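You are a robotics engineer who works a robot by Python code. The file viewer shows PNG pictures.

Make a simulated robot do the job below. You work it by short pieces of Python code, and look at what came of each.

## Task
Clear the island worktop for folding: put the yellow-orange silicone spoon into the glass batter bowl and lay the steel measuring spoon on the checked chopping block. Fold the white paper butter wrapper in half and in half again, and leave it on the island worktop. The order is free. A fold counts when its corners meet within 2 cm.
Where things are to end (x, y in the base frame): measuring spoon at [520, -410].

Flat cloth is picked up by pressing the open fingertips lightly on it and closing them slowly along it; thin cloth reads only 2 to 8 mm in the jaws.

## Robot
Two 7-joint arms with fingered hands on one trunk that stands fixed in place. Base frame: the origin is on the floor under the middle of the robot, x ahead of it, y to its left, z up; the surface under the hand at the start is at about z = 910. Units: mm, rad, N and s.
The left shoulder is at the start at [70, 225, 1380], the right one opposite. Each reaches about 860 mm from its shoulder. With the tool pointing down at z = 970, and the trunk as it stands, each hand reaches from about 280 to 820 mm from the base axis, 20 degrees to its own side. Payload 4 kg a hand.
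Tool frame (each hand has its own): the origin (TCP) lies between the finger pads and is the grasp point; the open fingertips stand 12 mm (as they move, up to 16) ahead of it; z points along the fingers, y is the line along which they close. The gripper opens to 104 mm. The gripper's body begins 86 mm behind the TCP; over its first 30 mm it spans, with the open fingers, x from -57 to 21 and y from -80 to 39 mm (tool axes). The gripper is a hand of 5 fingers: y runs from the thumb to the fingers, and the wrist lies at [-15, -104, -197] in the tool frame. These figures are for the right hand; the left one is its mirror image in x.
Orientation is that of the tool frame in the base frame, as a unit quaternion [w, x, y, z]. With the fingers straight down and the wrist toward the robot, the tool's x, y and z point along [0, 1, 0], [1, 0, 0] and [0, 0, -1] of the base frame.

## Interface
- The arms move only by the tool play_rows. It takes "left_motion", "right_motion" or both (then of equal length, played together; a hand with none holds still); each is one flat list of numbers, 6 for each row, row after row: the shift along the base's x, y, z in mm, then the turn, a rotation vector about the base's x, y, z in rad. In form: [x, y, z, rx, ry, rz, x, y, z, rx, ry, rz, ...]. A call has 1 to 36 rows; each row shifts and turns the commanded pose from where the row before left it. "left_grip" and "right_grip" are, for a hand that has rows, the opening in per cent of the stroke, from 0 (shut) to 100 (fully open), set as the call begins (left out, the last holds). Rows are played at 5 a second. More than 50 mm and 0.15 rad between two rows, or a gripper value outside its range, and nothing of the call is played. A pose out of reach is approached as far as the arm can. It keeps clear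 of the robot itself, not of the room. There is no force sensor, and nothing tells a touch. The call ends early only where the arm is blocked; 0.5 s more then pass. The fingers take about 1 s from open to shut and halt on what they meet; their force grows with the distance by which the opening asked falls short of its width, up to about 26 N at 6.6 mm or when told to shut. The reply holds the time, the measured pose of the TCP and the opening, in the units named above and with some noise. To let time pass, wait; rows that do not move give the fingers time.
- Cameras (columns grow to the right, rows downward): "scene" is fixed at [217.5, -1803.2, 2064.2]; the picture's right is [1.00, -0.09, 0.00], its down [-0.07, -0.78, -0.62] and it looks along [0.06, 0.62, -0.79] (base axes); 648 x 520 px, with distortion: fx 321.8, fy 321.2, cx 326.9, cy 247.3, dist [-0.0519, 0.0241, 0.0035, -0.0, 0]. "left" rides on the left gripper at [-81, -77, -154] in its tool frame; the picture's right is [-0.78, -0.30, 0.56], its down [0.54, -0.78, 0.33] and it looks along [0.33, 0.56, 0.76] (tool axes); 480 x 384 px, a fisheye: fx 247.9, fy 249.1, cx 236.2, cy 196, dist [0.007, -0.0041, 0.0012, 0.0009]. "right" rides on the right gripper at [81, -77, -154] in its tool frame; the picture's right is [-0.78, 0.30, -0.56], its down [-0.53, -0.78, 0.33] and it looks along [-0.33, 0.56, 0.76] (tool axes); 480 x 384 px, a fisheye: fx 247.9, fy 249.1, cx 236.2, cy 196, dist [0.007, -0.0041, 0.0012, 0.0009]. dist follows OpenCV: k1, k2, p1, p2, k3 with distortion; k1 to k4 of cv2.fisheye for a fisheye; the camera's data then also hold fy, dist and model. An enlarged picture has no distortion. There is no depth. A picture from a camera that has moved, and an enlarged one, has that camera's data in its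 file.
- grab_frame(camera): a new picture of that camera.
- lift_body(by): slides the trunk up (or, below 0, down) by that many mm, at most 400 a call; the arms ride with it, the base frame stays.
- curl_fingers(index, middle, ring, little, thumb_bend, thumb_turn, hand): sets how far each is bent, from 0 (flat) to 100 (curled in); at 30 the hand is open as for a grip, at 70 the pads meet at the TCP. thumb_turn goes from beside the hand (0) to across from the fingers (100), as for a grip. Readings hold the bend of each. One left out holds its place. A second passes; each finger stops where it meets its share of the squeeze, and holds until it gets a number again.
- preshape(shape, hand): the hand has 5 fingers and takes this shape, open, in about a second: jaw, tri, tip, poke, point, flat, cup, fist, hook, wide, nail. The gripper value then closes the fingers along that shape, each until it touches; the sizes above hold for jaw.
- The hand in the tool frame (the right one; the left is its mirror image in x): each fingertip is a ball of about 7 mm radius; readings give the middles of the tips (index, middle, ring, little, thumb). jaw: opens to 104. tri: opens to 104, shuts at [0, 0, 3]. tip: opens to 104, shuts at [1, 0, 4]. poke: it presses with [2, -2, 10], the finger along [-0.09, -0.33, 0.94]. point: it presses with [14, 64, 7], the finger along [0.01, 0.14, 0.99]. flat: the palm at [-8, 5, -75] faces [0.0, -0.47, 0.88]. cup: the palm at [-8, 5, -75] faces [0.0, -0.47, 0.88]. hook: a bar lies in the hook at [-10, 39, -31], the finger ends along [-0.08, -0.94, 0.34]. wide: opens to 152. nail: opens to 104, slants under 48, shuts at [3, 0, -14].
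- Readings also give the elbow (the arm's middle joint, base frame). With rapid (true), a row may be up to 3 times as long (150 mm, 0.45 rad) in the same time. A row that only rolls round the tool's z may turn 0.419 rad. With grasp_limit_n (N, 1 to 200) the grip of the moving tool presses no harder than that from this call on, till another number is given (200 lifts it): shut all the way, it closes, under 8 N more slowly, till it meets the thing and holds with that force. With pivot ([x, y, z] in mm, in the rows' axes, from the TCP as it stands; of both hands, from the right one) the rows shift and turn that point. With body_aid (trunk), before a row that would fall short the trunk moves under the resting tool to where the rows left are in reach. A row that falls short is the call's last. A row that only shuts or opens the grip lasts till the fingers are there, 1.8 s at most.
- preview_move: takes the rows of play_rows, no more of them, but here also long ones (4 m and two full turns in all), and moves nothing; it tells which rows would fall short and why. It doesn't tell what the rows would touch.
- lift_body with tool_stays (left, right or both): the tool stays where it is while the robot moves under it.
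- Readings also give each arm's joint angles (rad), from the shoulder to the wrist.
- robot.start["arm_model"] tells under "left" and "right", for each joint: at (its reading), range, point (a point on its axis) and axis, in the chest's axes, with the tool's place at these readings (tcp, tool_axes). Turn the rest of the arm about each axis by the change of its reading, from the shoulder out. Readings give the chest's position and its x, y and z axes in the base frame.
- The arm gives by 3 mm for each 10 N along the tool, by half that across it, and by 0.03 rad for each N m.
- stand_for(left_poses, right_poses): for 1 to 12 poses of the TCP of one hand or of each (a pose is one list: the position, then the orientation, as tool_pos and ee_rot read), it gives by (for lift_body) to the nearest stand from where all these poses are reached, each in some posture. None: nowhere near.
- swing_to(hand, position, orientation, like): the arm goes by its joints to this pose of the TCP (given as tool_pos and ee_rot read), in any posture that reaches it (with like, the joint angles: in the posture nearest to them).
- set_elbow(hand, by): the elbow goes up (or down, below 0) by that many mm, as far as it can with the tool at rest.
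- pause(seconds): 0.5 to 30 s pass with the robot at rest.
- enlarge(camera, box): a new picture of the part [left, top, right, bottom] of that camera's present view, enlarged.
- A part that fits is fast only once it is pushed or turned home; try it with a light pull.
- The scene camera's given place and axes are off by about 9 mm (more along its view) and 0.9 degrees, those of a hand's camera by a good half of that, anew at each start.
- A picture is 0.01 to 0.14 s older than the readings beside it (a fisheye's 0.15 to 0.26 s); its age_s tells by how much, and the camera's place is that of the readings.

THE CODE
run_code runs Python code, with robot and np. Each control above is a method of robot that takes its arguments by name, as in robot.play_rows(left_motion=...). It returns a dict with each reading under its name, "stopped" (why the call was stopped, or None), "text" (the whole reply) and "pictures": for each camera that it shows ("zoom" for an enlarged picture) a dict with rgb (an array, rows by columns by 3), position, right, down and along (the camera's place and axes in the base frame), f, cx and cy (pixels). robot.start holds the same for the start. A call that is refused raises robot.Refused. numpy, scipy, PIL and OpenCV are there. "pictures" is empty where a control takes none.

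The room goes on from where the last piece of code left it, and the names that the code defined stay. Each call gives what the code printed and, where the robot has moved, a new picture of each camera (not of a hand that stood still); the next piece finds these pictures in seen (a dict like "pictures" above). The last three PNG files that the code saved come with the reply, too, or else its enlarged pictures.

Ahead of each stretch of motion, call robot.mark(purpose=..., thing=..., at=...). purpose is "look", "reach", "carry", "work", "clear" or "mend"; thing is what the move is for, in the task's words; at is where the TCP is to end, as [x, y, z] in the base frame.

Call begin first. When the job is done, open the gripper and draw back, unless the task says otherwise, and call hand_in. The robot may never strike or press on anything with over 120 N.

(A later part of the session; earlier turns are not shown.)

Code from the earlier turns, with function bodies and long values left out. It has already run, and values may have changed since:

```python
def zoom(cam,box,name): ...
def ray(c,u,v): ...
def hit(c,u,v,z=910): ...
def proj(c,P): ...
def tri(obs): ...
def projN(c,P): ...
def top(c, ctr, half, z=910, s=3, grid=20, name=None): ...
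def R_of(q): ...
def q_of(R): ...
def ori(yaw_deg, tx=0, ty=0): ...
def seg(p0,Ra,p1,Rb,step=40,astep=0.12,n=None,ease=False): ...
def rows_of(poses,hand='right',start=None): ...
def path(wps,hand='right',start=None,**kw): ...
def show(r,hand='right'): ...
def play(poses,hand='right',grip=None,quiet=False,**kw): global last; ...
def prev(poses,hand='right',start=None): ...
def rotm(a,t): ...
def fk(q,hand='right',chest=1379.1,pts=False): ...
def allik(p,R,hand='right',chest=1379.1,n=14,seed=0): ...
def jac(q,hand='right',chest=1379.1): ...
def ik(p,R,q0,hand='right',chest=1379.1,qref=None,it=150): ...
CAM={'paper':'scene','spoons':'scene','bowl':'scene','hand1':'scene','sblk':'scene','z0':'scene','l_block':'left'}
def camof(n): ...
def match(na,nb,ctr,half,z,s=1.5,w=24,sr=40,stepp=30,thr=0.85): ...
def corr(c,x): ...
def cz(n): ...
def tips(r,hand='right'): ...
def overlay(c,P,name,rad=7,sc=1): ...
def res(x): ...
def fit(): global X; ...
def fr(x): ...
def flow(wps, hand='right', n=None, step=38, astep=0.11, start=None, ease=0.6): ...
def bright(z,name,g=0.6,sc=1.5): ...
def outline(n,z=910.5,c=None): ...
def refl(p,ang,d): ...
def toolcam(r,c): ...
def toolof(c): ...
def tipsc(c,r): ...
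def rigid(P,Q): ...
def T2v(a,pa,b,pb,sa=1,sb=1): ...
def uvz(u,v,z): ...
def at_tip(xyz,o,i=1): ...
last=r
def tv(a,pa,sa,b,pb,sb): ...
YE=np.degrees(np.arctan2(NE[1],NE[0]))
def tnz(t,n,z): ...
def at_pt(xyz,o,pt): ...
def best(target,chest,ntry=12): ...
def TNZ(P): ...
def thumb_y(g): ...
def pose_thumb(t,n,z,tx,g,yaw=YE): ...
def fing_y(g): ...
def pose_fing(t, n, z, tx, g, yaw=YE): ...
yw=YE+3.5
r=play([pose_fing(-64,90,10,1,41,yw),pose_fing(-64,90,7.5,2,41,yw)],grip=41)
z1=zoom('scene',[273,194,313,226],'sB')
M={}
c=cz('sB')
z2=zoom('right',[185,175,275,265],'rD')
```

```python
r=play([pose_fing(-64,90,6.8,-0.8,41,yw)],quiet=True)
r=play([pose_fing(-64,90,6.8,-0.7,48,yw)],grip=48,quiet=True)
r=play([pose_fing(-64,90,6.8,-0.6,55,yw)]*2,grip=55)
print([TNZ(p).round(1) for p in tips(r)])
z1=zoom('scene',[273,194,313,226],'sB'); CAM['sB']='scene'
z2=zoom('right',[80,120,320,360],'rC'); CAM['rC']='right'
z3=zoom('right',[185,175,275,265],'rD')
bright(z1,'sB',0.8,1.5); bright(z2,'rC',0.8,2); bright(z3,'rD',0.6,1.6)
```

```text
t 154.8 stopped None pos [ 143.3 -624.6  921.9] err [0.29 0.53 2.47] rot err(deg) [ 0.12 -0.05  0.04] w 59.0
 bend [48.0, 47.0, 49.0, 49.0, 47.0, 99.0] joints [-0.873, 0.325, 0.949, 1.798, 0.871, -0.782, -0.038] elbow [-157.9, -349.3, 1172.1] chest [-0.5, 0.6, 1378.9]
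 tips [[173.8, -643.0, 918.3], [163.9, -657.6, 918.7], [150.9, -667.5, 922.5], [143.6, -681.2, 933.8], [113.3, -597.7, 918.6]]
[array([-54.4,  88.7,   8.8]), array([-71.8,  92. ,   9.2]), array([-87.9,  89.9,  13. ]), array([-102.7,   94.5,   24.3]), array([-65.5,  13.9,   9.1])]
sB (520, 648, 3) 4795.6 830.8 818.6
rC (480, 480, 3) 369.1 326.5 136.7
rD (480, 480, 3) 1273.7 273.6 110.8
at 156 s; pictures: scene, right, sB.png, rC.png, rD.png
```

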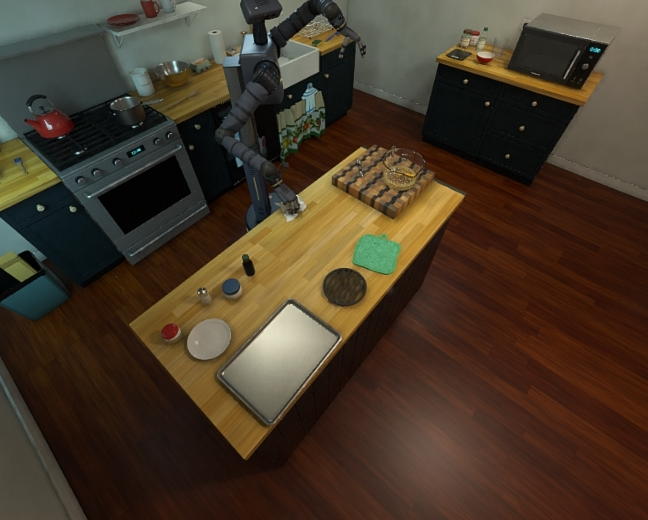

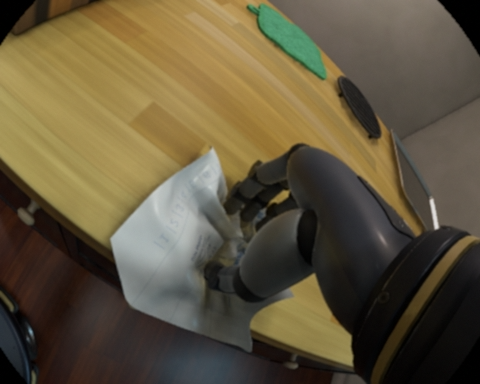

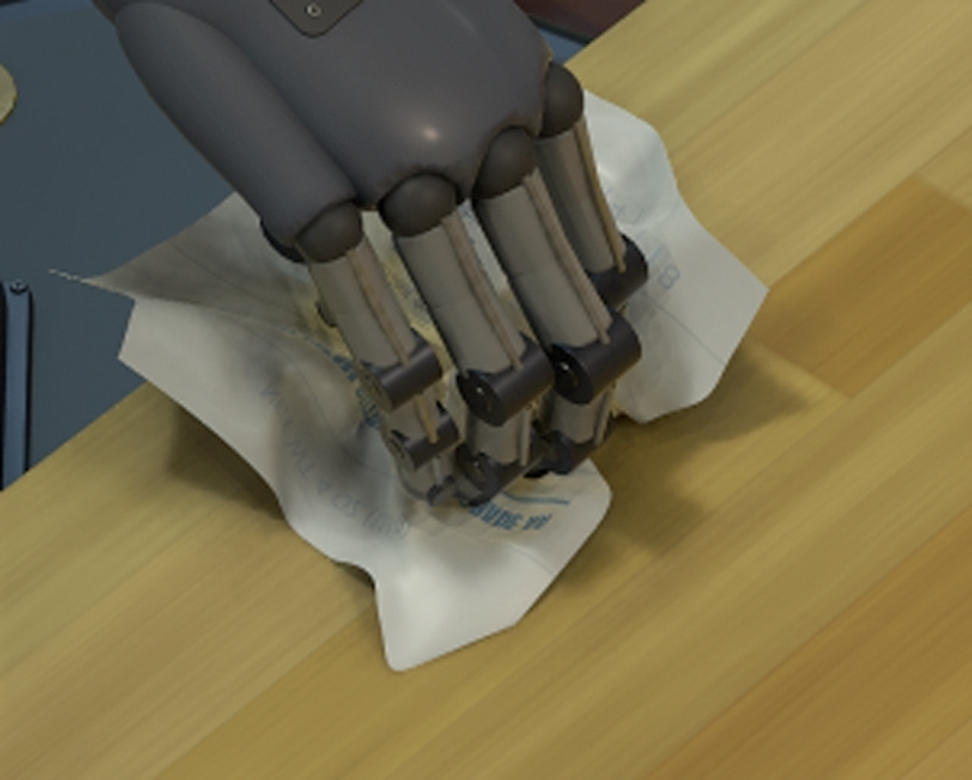

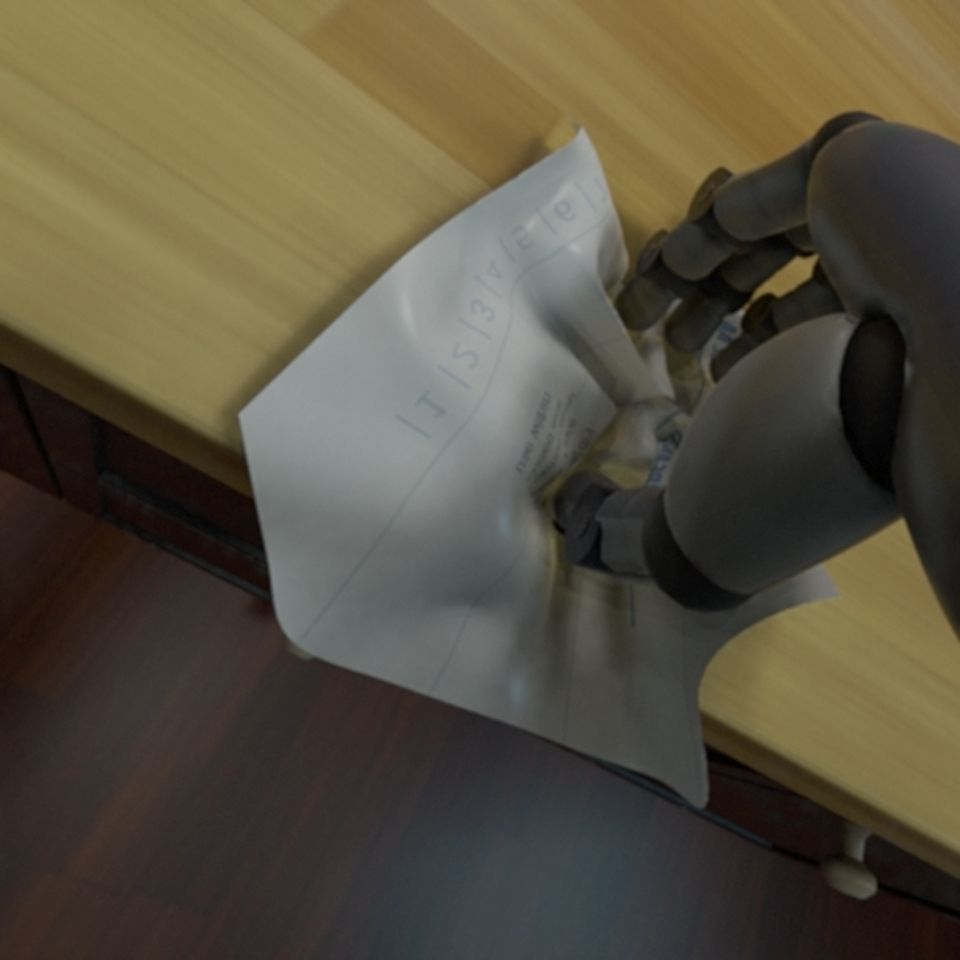

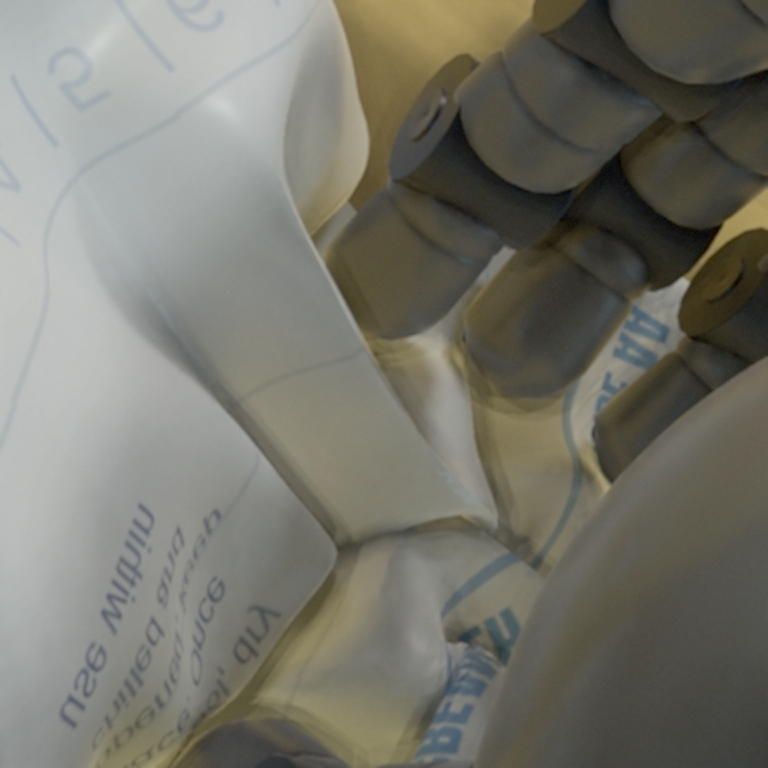

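```python
robot.mark(purpose='mend',thing='butter wrapper',at=pose_fing(-64,88,50,2,45,yw)[0].round().tolist())
r=play([pose_fing(-64,89,12,0,55,yw),pose_fing(-64,89,24,1,55,yw),pose_fing(-64,90,40,2,55,yw),pose_fing(-64,92,52,2,55,yw)])
print([TNZ(p).round(1) for p in tips(r)])
z1=zoom('scene',[273,194,313,226],'sB'); CAM['sB']='scene'
z2=zoom('right',[100,160,300,360],'rC'); CAM['rC']='right'
bright(z1,'sB',0.8,1.5); bright(z2,'rC',0.7,2)
```

```text
t 157.0 stopped None pos [ 142.5 -628.1  966.2] err [-2.05 -1.43 -0.04] rot err(deg) [ 0.01 -0.01 -0.11] w 55.9
 bend [48.0, 48.0, 48.0, 48.0, 50.0, 100.0] joints [-0.867, 0.34, 1.061, 1.885, 0.892, -0.972, -0.021] elbow [-155.4, -353.7, 1177.6] chest [0.4, -1.7, 1380.5]
 tips [[172.8, -646.5, 961.0], [160.9, -659.7, 961.9], [150.7, -672.7, 964.6], [142.1, -685.7, 976.7], [115.3, -604.4, 964.9]]
[array([-57.6,  90.4,  51.5]), array([-75.4,  91.4,  52.4]), array([-91.8,  93.5,  55.1]), array([-107. ,   96.6,   67.2]), array([-68.8,  20. ,  55.4])]
sB (520, 648, 3) 4795.6 830.8 818.6
rC (480, 480, 3) 459.0 337.7 74.6
at 157 s; pictures: scene, right, sB.png, rC.png
```

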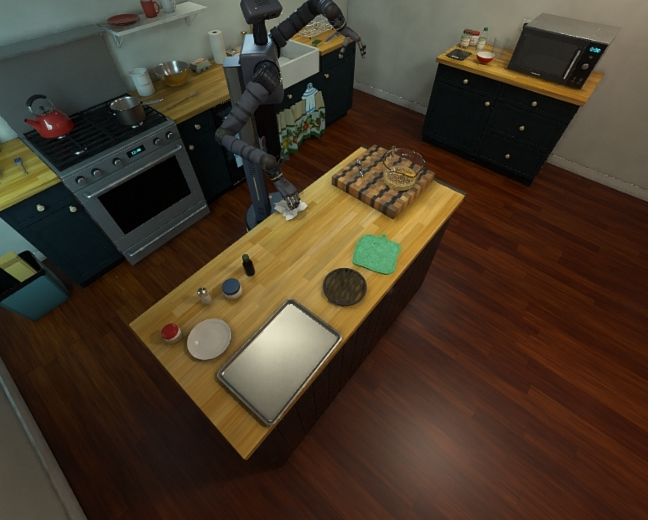

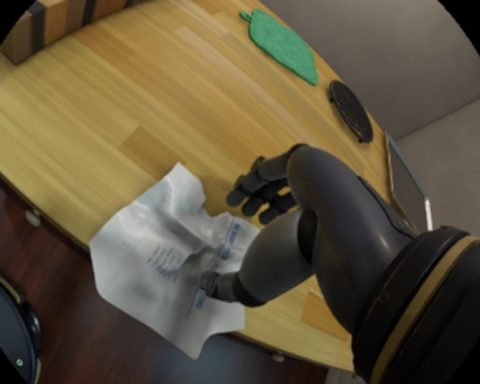

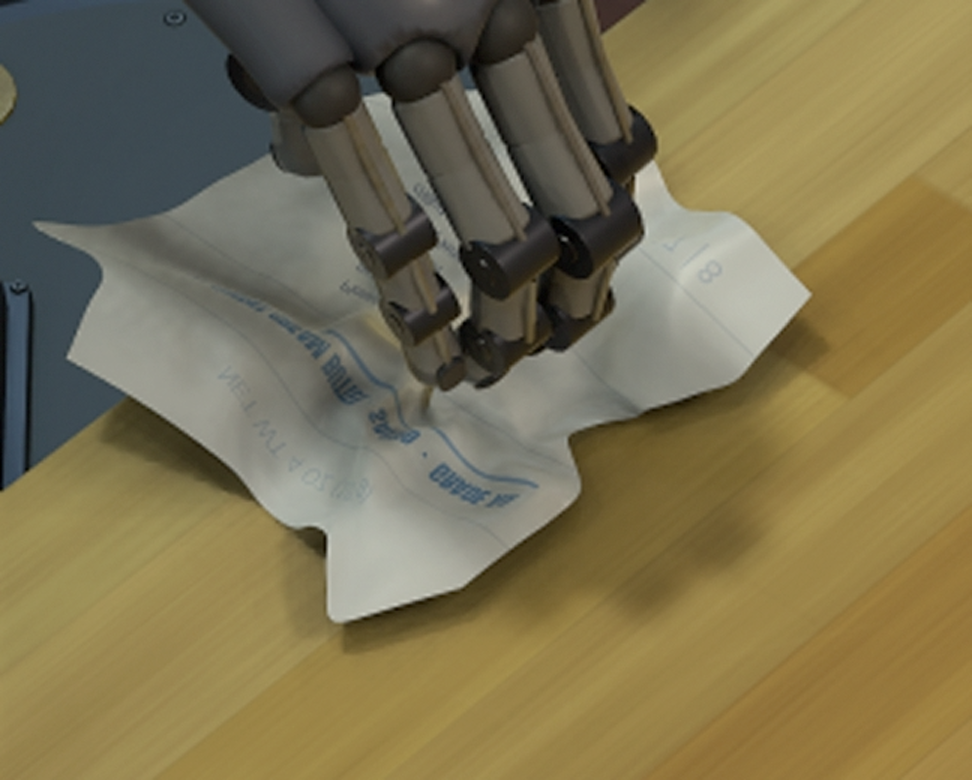

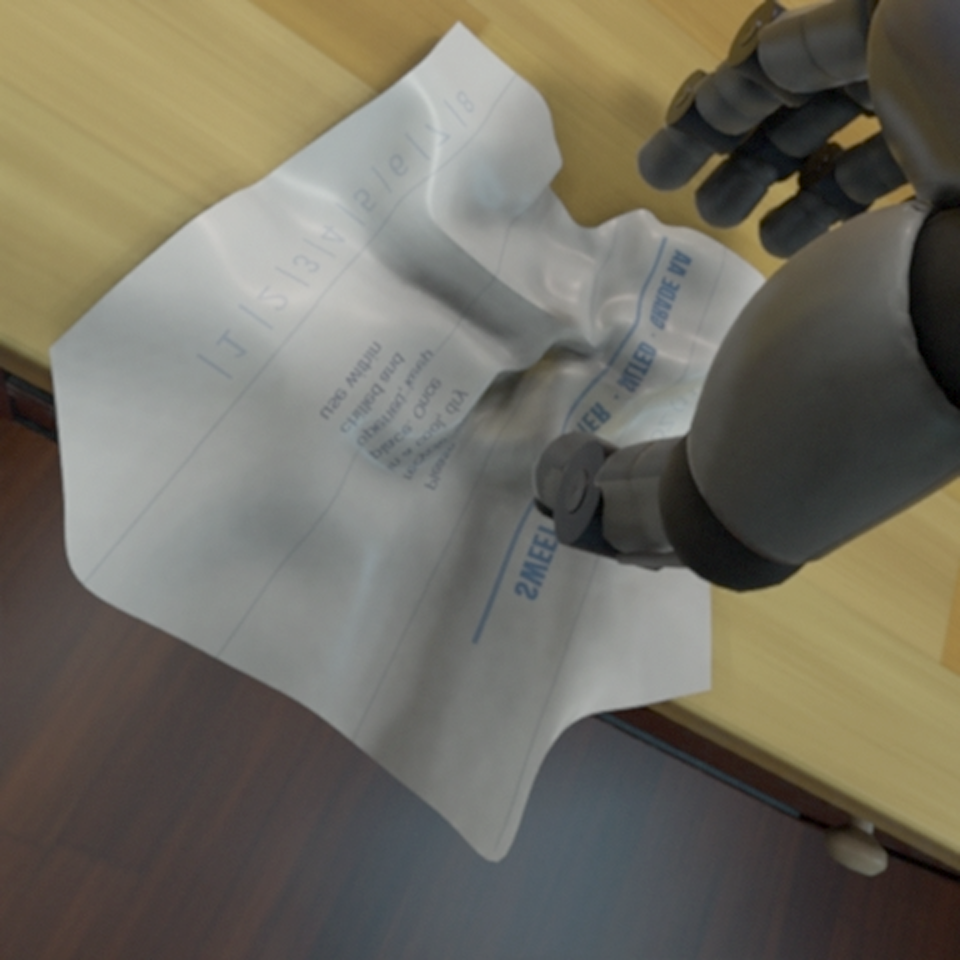

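```python
M={}
for nm,a,b in [('N',(67,358),(711,689)),('L',(34,223),(497,861)),('E',(735,383),(546,99)),('F',(812,295),(459,21)),('D',(570,435),(592,227)),('8',(710,273),(466,101)),('7',(671,246),(437,143)),('dot2',(425,455),(655,341)),('line end',(537,487),(665,238)),('Please',(342,288),(432,490))]:
    P,e=tv('sB',a,1.5,'rC',b,2); M[nm]=TNZ(P); print(nm,TNZ(P).round(),round(e,1))
c=cz('rC')
for nm,a,zs in [('I',(49,350),(8,16)),('bar45',(351,218),(6,12)),('dot1',(614,398),(2,8)),('keep end',(431,350),(8,16)),('crest',(555,318),(8,16)),('K',(320,710),(0,10))]:
    print(nm,[TNZ(hit(c,a[0]/2,a[1]/2,909.5+z)).round() for z in zs])
c=cz('sB')
for nm,a,zs in [('A',(335,622),(8,14)),('A shadow',(345,652),(0,0)),('BUTTER end',(358,400),(2,8)),('V2end-',(325,528),(14,20)),('V1end-',(235,470),(14,20))]:
    print(nm,[TNZ(hit(c,a[0]/1.5,a[1]/1.5,909.5+z)).round() for z in zs])
z3=zoom('right',[170,195,260,285],'rD'); bright(z3,'rD',0.7,1.8)
```

```text
N [-132.    3.   26.] 0.1
L [-102.  -40.   18.] 0.2
E [-34. 111.  12.] 0.6
F [ -5. 110.  17.] 0.8
D [-65.  90.   6.] 0.3
8 [-17.  90.  21.] 0.8
7 [-17.  77.  20.] 0.2
dot2 [-93.  72.  10.] 0.6
line end [-84.  99.  10.] 0.2
Please [-61.  14.   1.] 0.1
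I [array([20.,  2.,  8.]), array([20.,  1., 16.])]
bar45 [array([-11.,  56.,   6.]), array([-11.,  54.,  12.])]
dot1 [array([-93.,  55.,   2.]), array([-90.,  53.,   8.])]
keep end [array([-43.,  39.,   8.]), array([-41.,  37.,  16.])]
crest [array([-66.,  62.,   8.]), array([-64.,  59.,  16.])]
K [array([-62., -31.,   0.]), array([-59., -31.,  10.])]
A [array([-140.,   92.,    8.]), array([-144.,   96.,   14.])]
A shadow [array([-141.,   94.,    0.]), array([-141.,   94.,    0.])]
BUTTER end [array([-85.,  43.,   2.]), array([-89.,  48.,   8.])]
V2end- [array([-125.,   74.,   14.]), array([-129.,   79.,   20.])]
V1end- [array([-126.,   47.,   14.]), array([-129.,   51.,   20.])]
rD (480, 480, 3) 1241.1 354.8 5.0
at 157 s; pictures: rD.png
```

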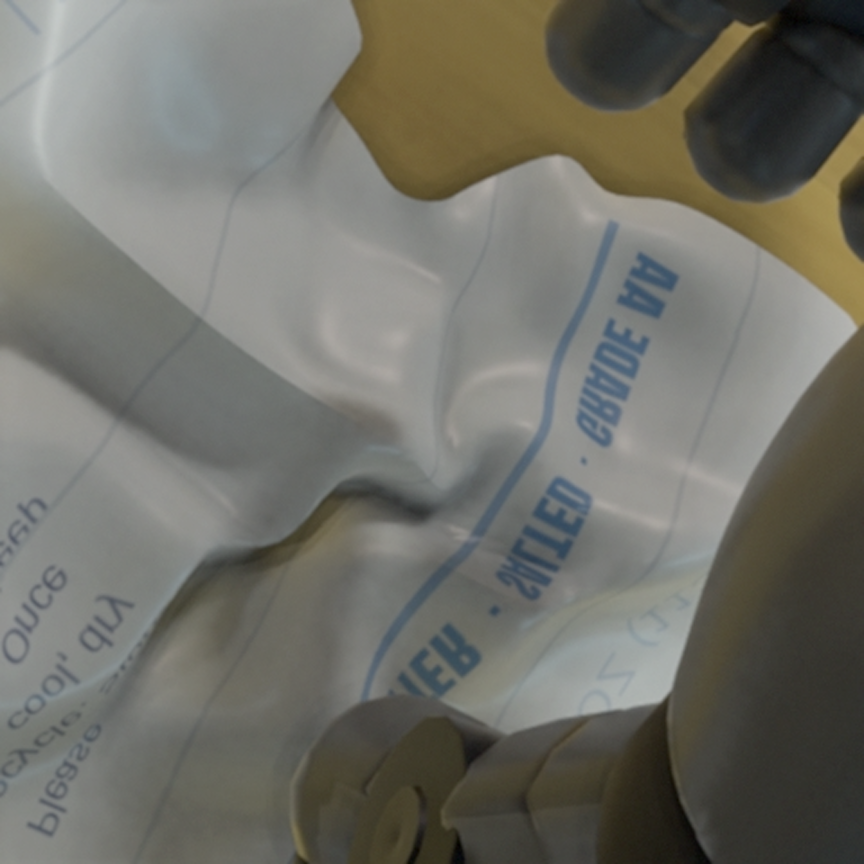

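```python
yw=YE+2.8
robot.mark(purpose='work',thing='butter wrapper',at=pose_fing(-64,27,7.3,5,37,YE)[0].round().tolist())
R_=[pose_fing(-64,n,z,tx,37,yw) for n,z,tx in [(85,42,3),(81,29,5),(80.5,17,5),(80.5,9.5,5),(80.5,7.3,5)]]
s=np.arange(1,9)/8; s=0.4*s+0.6*(3*s*s-2*s**3)
R_+=[pose_fing(-64,80.5-53*k,7.3,5,37,yw+(YE-yw)*k) for k in s]
r=play(R_,grip=37)
print([TNZ(p).round(1) for p in tips(r)])
z1=zoom('scene',[266,186,310,221],'sB'); CAM['sB']='scene'
z2=zoom('right',[80,120,320,360],'rC'); CAM['rC']='right'
bright(z1,'sB',0.8,1.5); bright(z2,'rC',0.7,2)
```

```text
t 160.0 stopped None pos [ 107.7 -585.9  923.9] err [0.19 0.34 1.33] rot err(deg) [-0.27 -0.33  0.3 ] w 39.3
 bend [55.0, 55.0, 55.0, 55.0, 55.0, 100.0] joints [-0.89, 0.201, 0.997, 1.915, 0.813, -0.918, -0.007] elbow [-169.1, -308.1, 1172.3] chest [0.2, 0.5, 1380.7]
 tips [[130.6, -600.1, 917.7], [117.7, -611.5, 917.4], [106.5, -624.8, 921.9], [98.2, -637.6, 933.0], [88.4, -566.7, 923.4]]
[array([-54.9,  27.7,   8.2]), array([-72. ,  26.8,   7.9]), array([-89.4,  28.3,  12.4]), array([-104.3,   31.5,   23.5]), array([-61.4, -25.7,  13.9])]
sB (520, 648, 3) 4702.5 894.5 904.0
rC (480, 480, 3) 369.1 326.5 136.7
at 160 s; pictures: scene, right, sB.png, rC.png
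```

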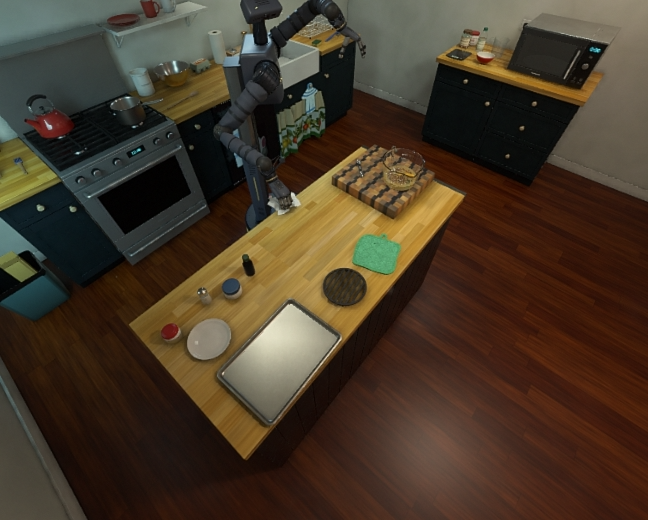

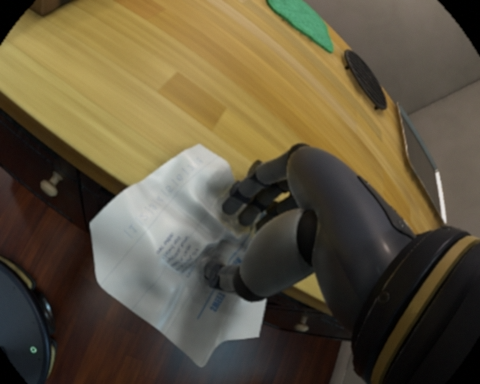

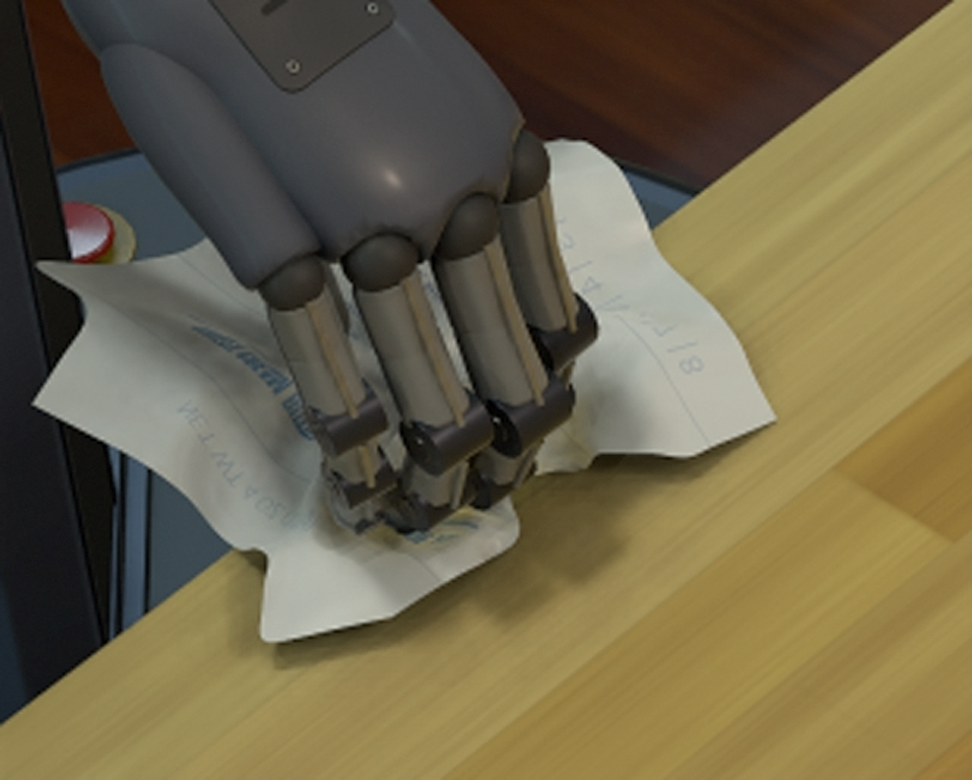

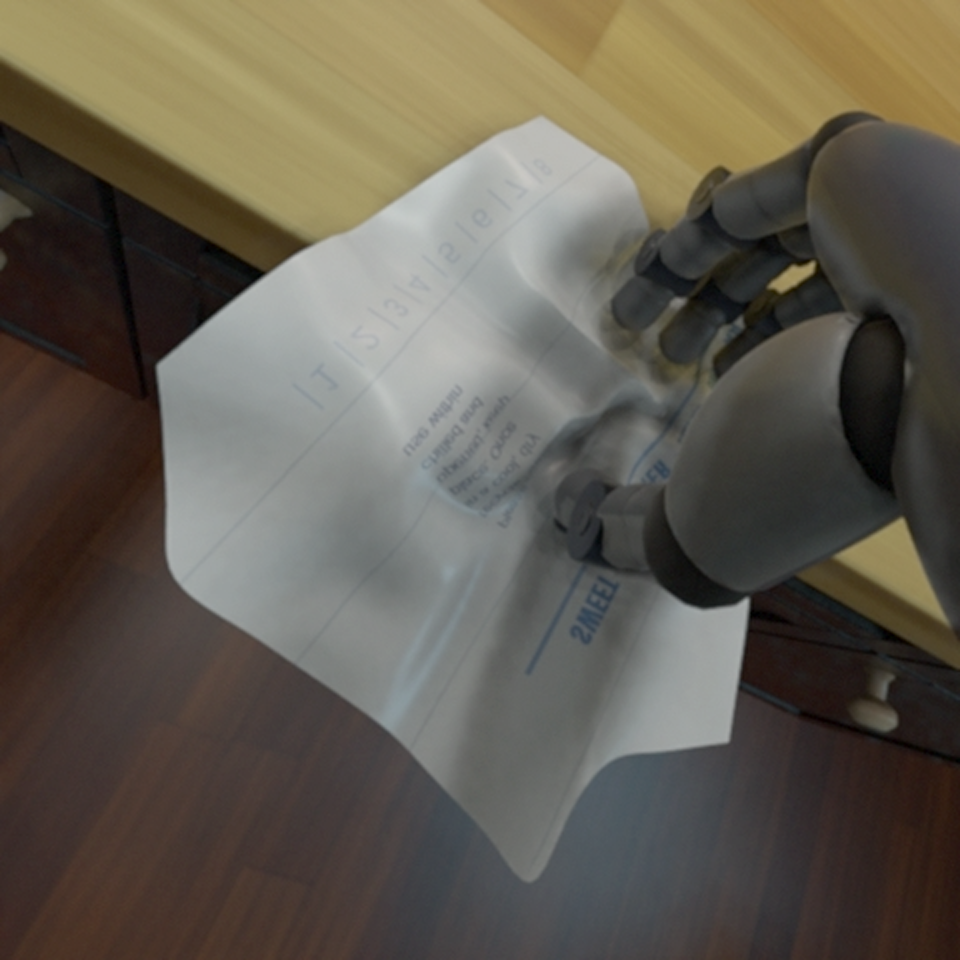

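```python
M={}
for nm,a,b in [('N',(32,404),(729,743)),('L',(36,262),(530,881)),('E',(693,457),(622,164)),('F',(777,420),(542,116)),('8',(691,365),(542,170)),('4',(587,284),(420,279)),('line start',(192,328),(528,673))]:
    P,e=tv('sB',a,1.5,'rC',b,2); M[nm]=TNZ(P); print(nm,TNZ(P).round(),round(e,1))
c=cz('rC')
for nm,a,zs in [('I',(156,367),(8,16,24)),('bar45',(434,266),(6,12)),('keep end',(508,397),(8,16)),('edge',(0,56),(0,)),('edge',(310,243),(0,)),('edge',(835,555),(0,)),('edge',(958,630),(0,))]:
    print(nm,[TNZ(hit(c,a[0]/2,a[1]/2,909.5+z)).round() for z in zs])
c=cz('sB')
for nm,a,zs in [('A',(266,641),(8,14)),('A shadow',(276,670),(0,)),('V2end-',(266,552),(14,20)),('edge',(0,724),(0,)),('edge',(230,553),(0,)),('edge',(655,230),(0,)),('edge',(955,0),(0,))]:
    print(nm,[TNZ(hit(c,a[0]/1.5,a[1]/1.5,909.5+z)).round() for z in zs])
```

```text
N [-124.  -60.   11.] 0.7
L [-87. -99.   7.] 0.4
E [-35.  66.   6.] 0.1
F [-9. 67. -0.] 0.0
8 [-15.  46.   9.] 0.3
4 [-4.  3.  2.] 0.8
line start [-73. -64.  -3.] 1.1
I [array([ 30., -42.,   8.]), array([ 29., -43.,  16.]), array([ 28., -44.,  24.])]
bar45 [array([-4.,  7.,  6.]), array([-4.,  4., 12.])]
keep end [array([-35., -13.,   8.]), array([-33., -15.,  16.])]
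edge [array([90., -2.,  0.])]
edge [array([22., -2.,  0.])]
edge [array([-154.,   -2.,    0.])]
edge [array([-214.,   -2.,    0.])]
A [array([-140.,   34.,    8.]), array([-144.,   39.,   14.])]
A shadow [array([-140.,   36.,    0.])]
V2end- [array([-124.,   18.,   14.]), array([-128.,   23.,   20.])]
edge [array([-192.,    0.,    0.])]
edge [array([-121.,    1.,    0.])]
edge [array([20.,  1.,  0.])]
edge [array([127.,   1.,   0.])]
at 160 s; pictures: none, as the robot has not moved
```

```python
robot.mark(purpose='mend',thing='butter wrapper',at=pose_fing(-64,73,28,5,37,YE)[0].round().tolist())
s=np.arange(1,8)/7; s=0.4*s+0.6*(3*s*s-2*s**3)
R_=[pose_fing(-64,27.5+46*k,7.3,5,37,YE+11.5*k) for k in s]
R_+=[pose_fing(-64,73.5,z,5,37,YE+y) for z,y in [(12,11.5),(22,11.5),(29,8),(30,3),(30,0)]]
r=play(R_)
print([TNZ(p).round(1) for p in tips(r)])
z1=zoom('scene',[270,191,314,226],'sB'); CAM['sB']='scene'
z2=zoom('right',[90,140,310,360],'rC'); CAM['rC']='right'
bright(z1,'sB',0.8,1.5); bright(z2,'rC',0.7,2)
```

```text
t 162.8 stopped None pos [ 138.6 -619.4  945.4] err [-1.3  -0.5   0.13] rot err(deg) [-0.05  0.03 -0.05] w 39.9
 bend [55.0, 56.0, 55.0, 55.0, 55.0, 100.0] joints [-0.853, 0.337, 1.011, 1.869, 0.817, -0.988, 0.07] elbow [-154.6, -347.7, 1171.7] chest [-0.3, 0.2, 1381.0]
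 tips [[161.3, -633.7, 939.0], [148.4, -645.0, 938.7], [137.1, -658.3, 943.2], [128.8, -671.0, 954.4], [119.4, -600.1, 945.1]]
[array([-56.7,  73.2,  29.5]), array([-73.8,  72.2,  29.2]), array([-91.2,  73.7,  33.7]), array([-106.1,   76.8,   44.9]), array([-62.8,  19.9,  35.6])]
sB (520, 648, 3) 4711.6 837.0 831.5
rC (480, 480, 3) 410.4 331.3 108.0
at 163 s; pictures: scene, right, sB.png, rC.png
```

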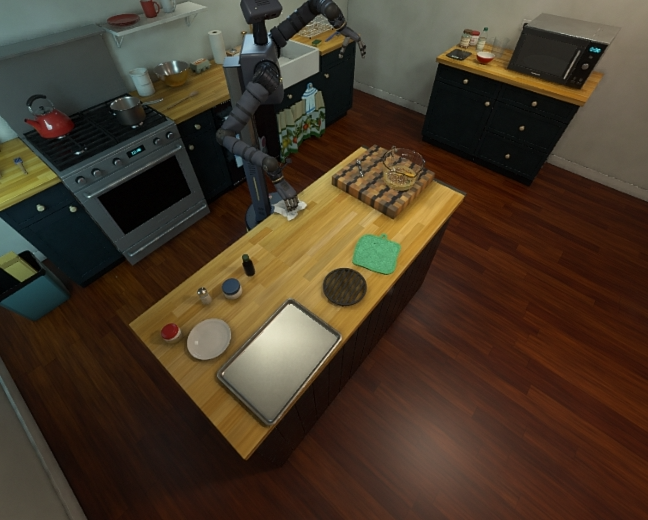

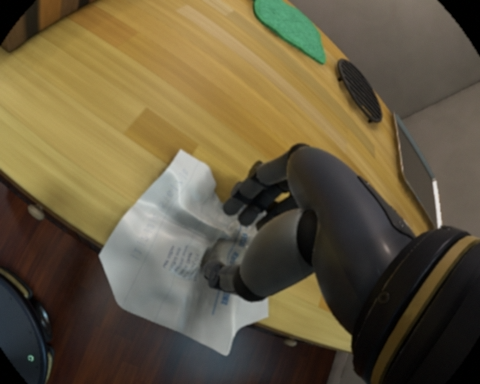

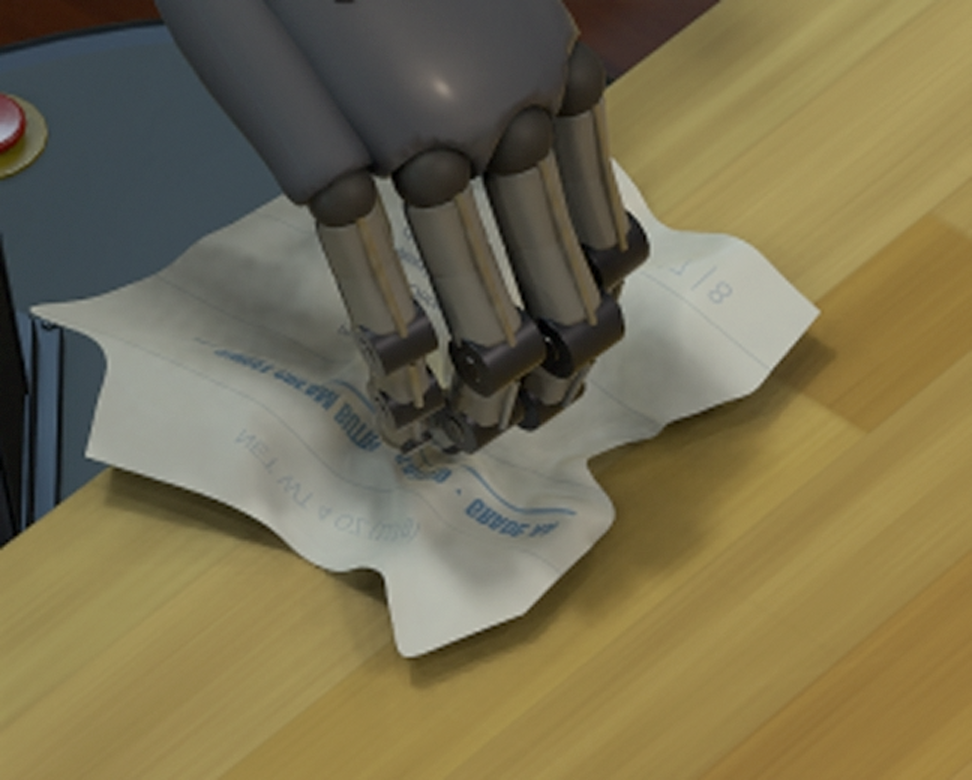

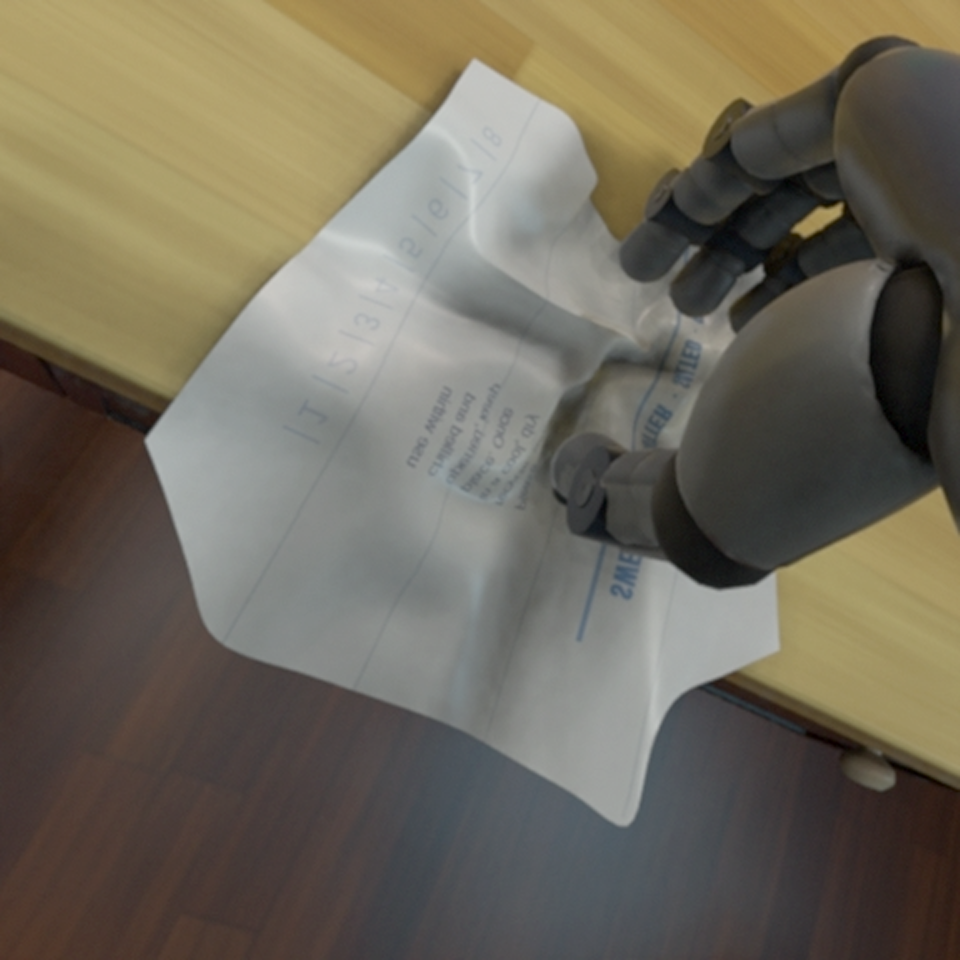

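```python
M={}
for nm,a,b in [('N',(85,457),(779,649)),('L',(30,311),(625,826)),('E',(755,393),(575,121)),('F',(820,313),(475,58)),('8',(720,292),(491,136)),('line start',(193,338),(579,640))]:
    P,e=tv('sB',a,1.5,'rC',b,2); M[nm]=TNZ(P); print(nm,TNZ(P).round(),round(e,1))
c=cz('rC')
for nm,a,zs in [('I',(144,440),(8,16,24)),('bar45',(398,268),(6,12)),('keep end',(497,383),(8,16)),('dot1',(672,397),(2,8))]:
    print(nm,[TNZ(hit(c,a[0]/2,a[1]/2,909.5+z)).round() for z in zs])
c=cz('sB')
for nm,a,zs in [('A',(407,657),(8,14)),('A shadow',(415,686),(0,)),('D',(587,460),(4,8))]:
    print(nm,[TNZ(hit(c,a[0]/1.5,a[1]/1.5,909.5+z)).round() for z in zs])
```

```text
N [-141.    6.   15.] 0.1
L [-115.  -40.   12.] 0.3
E [-29. 106.  12.] 1.7
F [  0. 101.  13.] 0.3
8 [-13.  83.  18.] 0.3
line start [-92. -10.   4.] 0.3
I [array([ 13., -10.,   8.]), array([ 13., -10.,  16.]), array([ 13., -10.,  24.])]
bar45 [array([-11.,  45.,   6.]), array([-10.,  44.,  12.])]
keep end [array([-45.,  33.,   8.]), array([-42.,  31.,  16.])]
dot1 [array([-94.,  54.,   2.]), array([-90.,  52.,   8.])]
A [array([-135.,  101.,    8.]), array([-139.,  105.,   14.])]
A shadow [array([-135.,  102.,    0.])]
D [array([-62.,  86.,   4.]), array([-65.,  89.,   8.])]
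at 163 s; pictures: none, as the robot has not moved
```

```python
robot.mark(purpose='work',thing='butter wrapper',at=pose_fing(-64,26.5,7.3,5,37,YE)[0].round().tolist())
R_=[pose_fing(-64,n,z,5,37,YE) for n,z in [(77.5,19),(78.5,10),(78.5,7.3)]]
s=np.arange(1,8)/7; s=0.4*s+0.6*(3*s*s-2*s**3)
R_+=[pose_fing(-64,78.5-52*k,7.3,5,37,YE) for k in s]
r=play(R_)
print([TNZ(p).round(1) for p in tips(r)])
z1=zoom('scene',[266,186,310,221],'sB'); CAM['sB']='scene'
z2=zoom('right',[80,120,320,360],'rC'); CAM['rC']='right'
bright(z1,'sB',0.8,1.5); bright(z2,'rC',0.7,2)
```

```text
t 165.2 stopped None pos [ 107.7 -584.8  923.9] err [0.9  0.73 1.33] rot err(deg) [-0.28 -0.32  0.2 ] w 38.8
 bend [56.0, 56.0, 55.0, 55.0, 55.0, 100.0] joints [-0.909, 0.204, 0.983, 1.923, 0.81, -0.897, 0.017] elbow [-174.0, -311.6, 1176.9] chest [0.7, 0.6, 1380.9]
 tips [[129.7, -598.0, 917.5], [117.7, -610.4, 917.4], [106.4, -623.7, 921.9], [98.1, -636.4, 933.0], [88.4, -565.6, 923.4]]
[array([-54.1,  25.6,   8. ]), array([-71.3,  26. ,   7.9]), array([-88.7,  27.5,  12.4]), array([-103.5,   30.6,   23.5]), array([-60.5, -26.5,  13.9])]
sB (520, 648, 3) 4702.5 894.5 904.0
rC (480, 480, 3) 369.1 326.5 136.7
at 165 s; pictures: scene, right, sB.png, rC.png
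```

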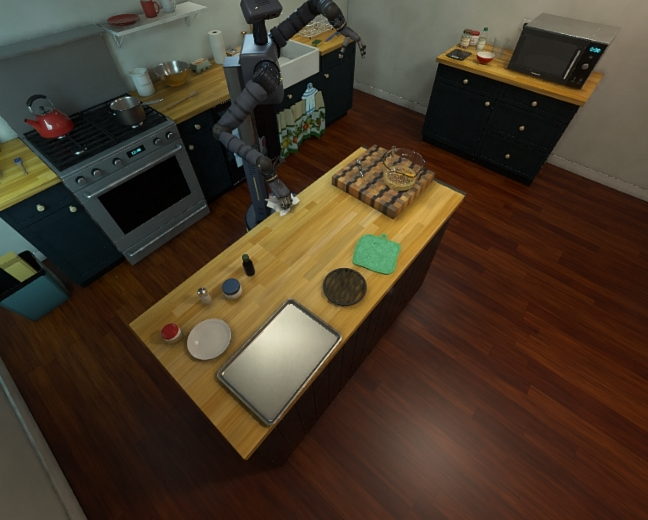

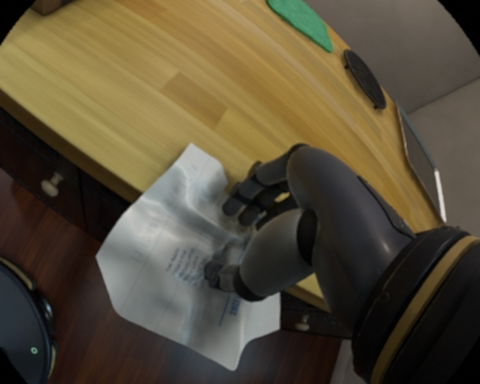

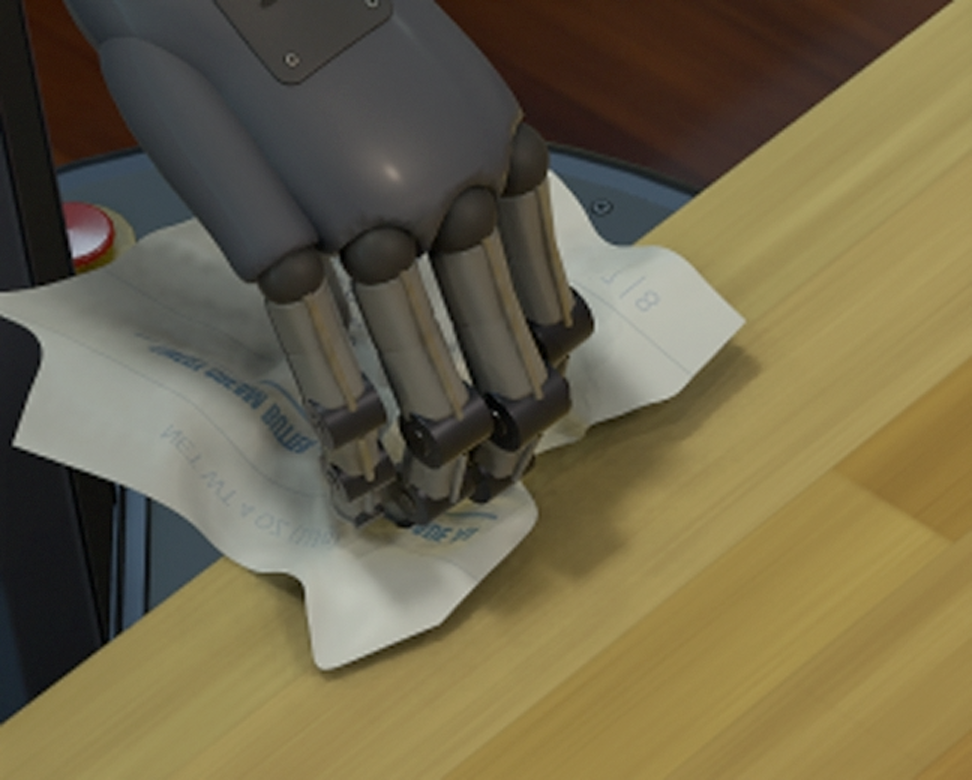

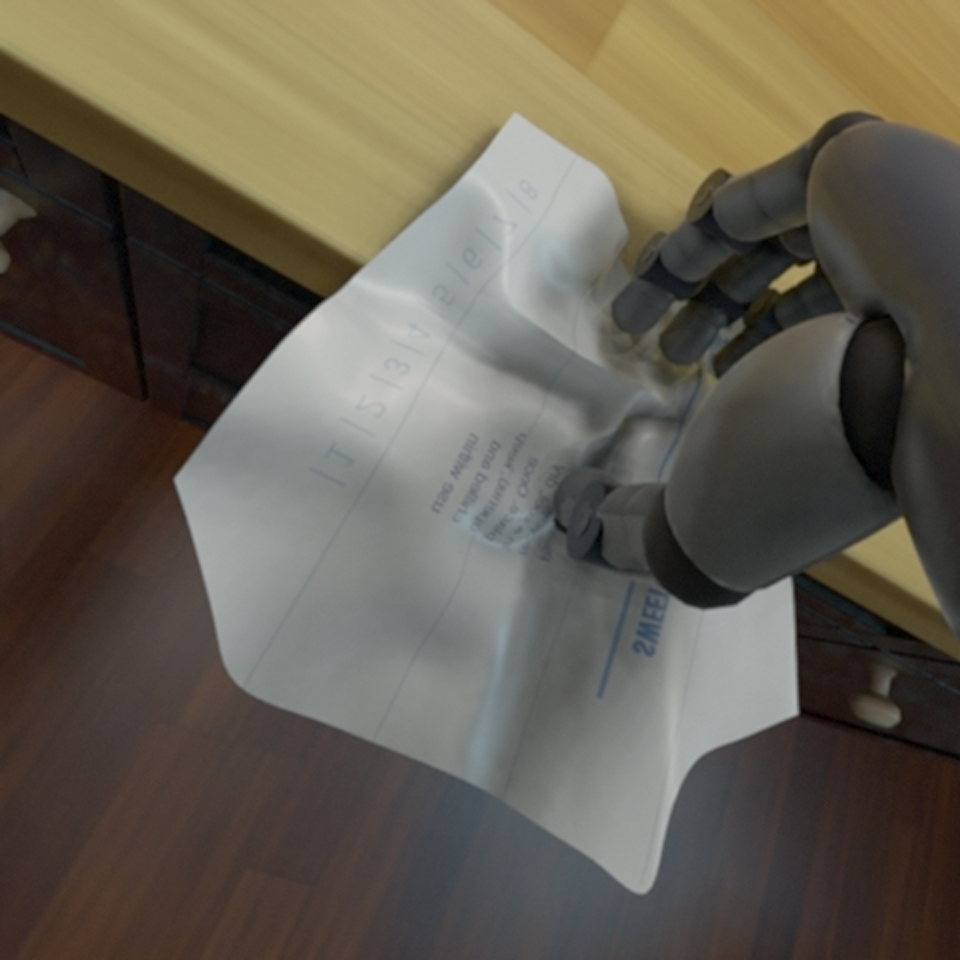

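```python
M={}
for nm,a,b in [('N',(12,444),(799,714)),('E',(680,395),(610,183)),('F',(746,320),(516,112)),('8',(647,301),(527,188)),('line start',(128,333),(600,697))]:
    P,e=tv('sB',a,1.5,'rC',b,2); M[nm]=TNZ(P); print(nm,TNZ(P).round(),round(e,1))
c=cz('rC')
for nm,a,zs in [('I',(173,481),(8,16,24)),('bar45',(432,317),(6,12)),('keep end',(523,434),(8,16))]:
    print(nm,[TNZ(hit(c,a[0]/2,a[1]/2,909.5+z)).round() for z in zs])
c=cz('sB')
for nm,a,zs in [('A',(325,670),(2,8)),('A shadow',(328,680),(0,))]:
    print(nm,[TNZ(hit(c,a[0]/1.5,a[1]/1.5,909.5+z)).round() for z in zs])
```

```text
N [-138.  -50.   16.] 0.1
E [-30.  54.  14.] 2.9
F [-0. 51. 16.] 0.1
8 [-12.  32.  19.] 0.4
line start [-89. -64.   5.] 0.7
I [array([ 16., -59.,   8.]), array([ 16., -60.,  16.]), array([ 16., -60.,  24.])]
bar45 [array([-10.,  -5.,   6.]), array([-9., -7., 12.])]
keep end [array([-42., -19.,   8.]), array([-40., -21.,  16.])]
A [array([-134.,   46.,    2.]), array([-138.,   50.,    8.])]
A shadow [array([-135.,   47.,    0.])]
at 165 s; pictures: none, as the robot has not moved
```

```python
def roll(tx,g,t=-64,n0=26.5,z=7.4,tx0=5): return pose_fing(t,n0+7.5*np.radians(tx-tx0),z,tx,g,YE)
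robot.mark(purpose='work',thing='butter wrapper',at=roll(-45,24)[0].round().tolist())
rr=prev([roll(a,g) for a,g in [(-2,37),(-9,37),(-16,37),(-23,32),(-30,32),(-36,32),(-41,25),(-45,25)]])
r=play([roll(a,37) for a in (-1,-8,-15,-20)],quiet=True)
r=play([roll(a,31) for a in (-27,-34)],grip=31,grasp_limit_n=6,quiet=True)
r=play([roll(a,25) for a in (-40,-45)],grip=25)
print([TNZ(p).round(1) for p in tips(r)])
z1=zoom('scene',[262,186,312,226],'sB'); CAM['sB']='scene'
z2=zoom('right',[80,120,340,380],'rC'); CAM['rC']='right'
bright(z1,'sB',0.8,1.5); bright(z2,'rC',0.6,2)
```

```text
every row is in reach
right fingertips at the last pose, as now bent (base frame): [[127.0, -597.0, 920.0], [115.0, -610.0, 920.0], [101.0, -620.0, 924.0], [86.0, -626.0, 934.0], [96.0, -575.0, 884.0]]
t 168.6 stopped None pos [ 107.6 -585.6  906.3] err [-1.09  1.83  1.07] rot err(deg) [ 0.1   0.08 -0.12] w 23.2
 bend [62.0, 60.0, 63.0, 65.0, 62.0, 100.0] joints [-1.075, 0.26, 0.422, 1.573, 1.023, 0.721, -0.148] elbow [-200.5, -318.9, 1214.8] chest [0.6, 0.5, 1381.0]
 tips [[123.3, -592.6, 916.6], [111.5, -605.4, 918.0], [96.4, -613.3, 916.9], [80.1, -617.1, 926.4], [101.4, -579.5, 894.3]]
[array([-54.8,  17.3,   7.1]), array([-72.1,  18.1,   8.5]), array([-88.4,  13. ,   7.4]), array([-102.7,    4.3,   16.9]), array([-61.1,  -7.4, -15.2])]
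sB (520, 648, 3) 4132.4 838.6 793.8
rC (480, 480, 3) 320.7 301.1 121.8
at 169 s; pictures: scene, right, sB.png, rC.png
```

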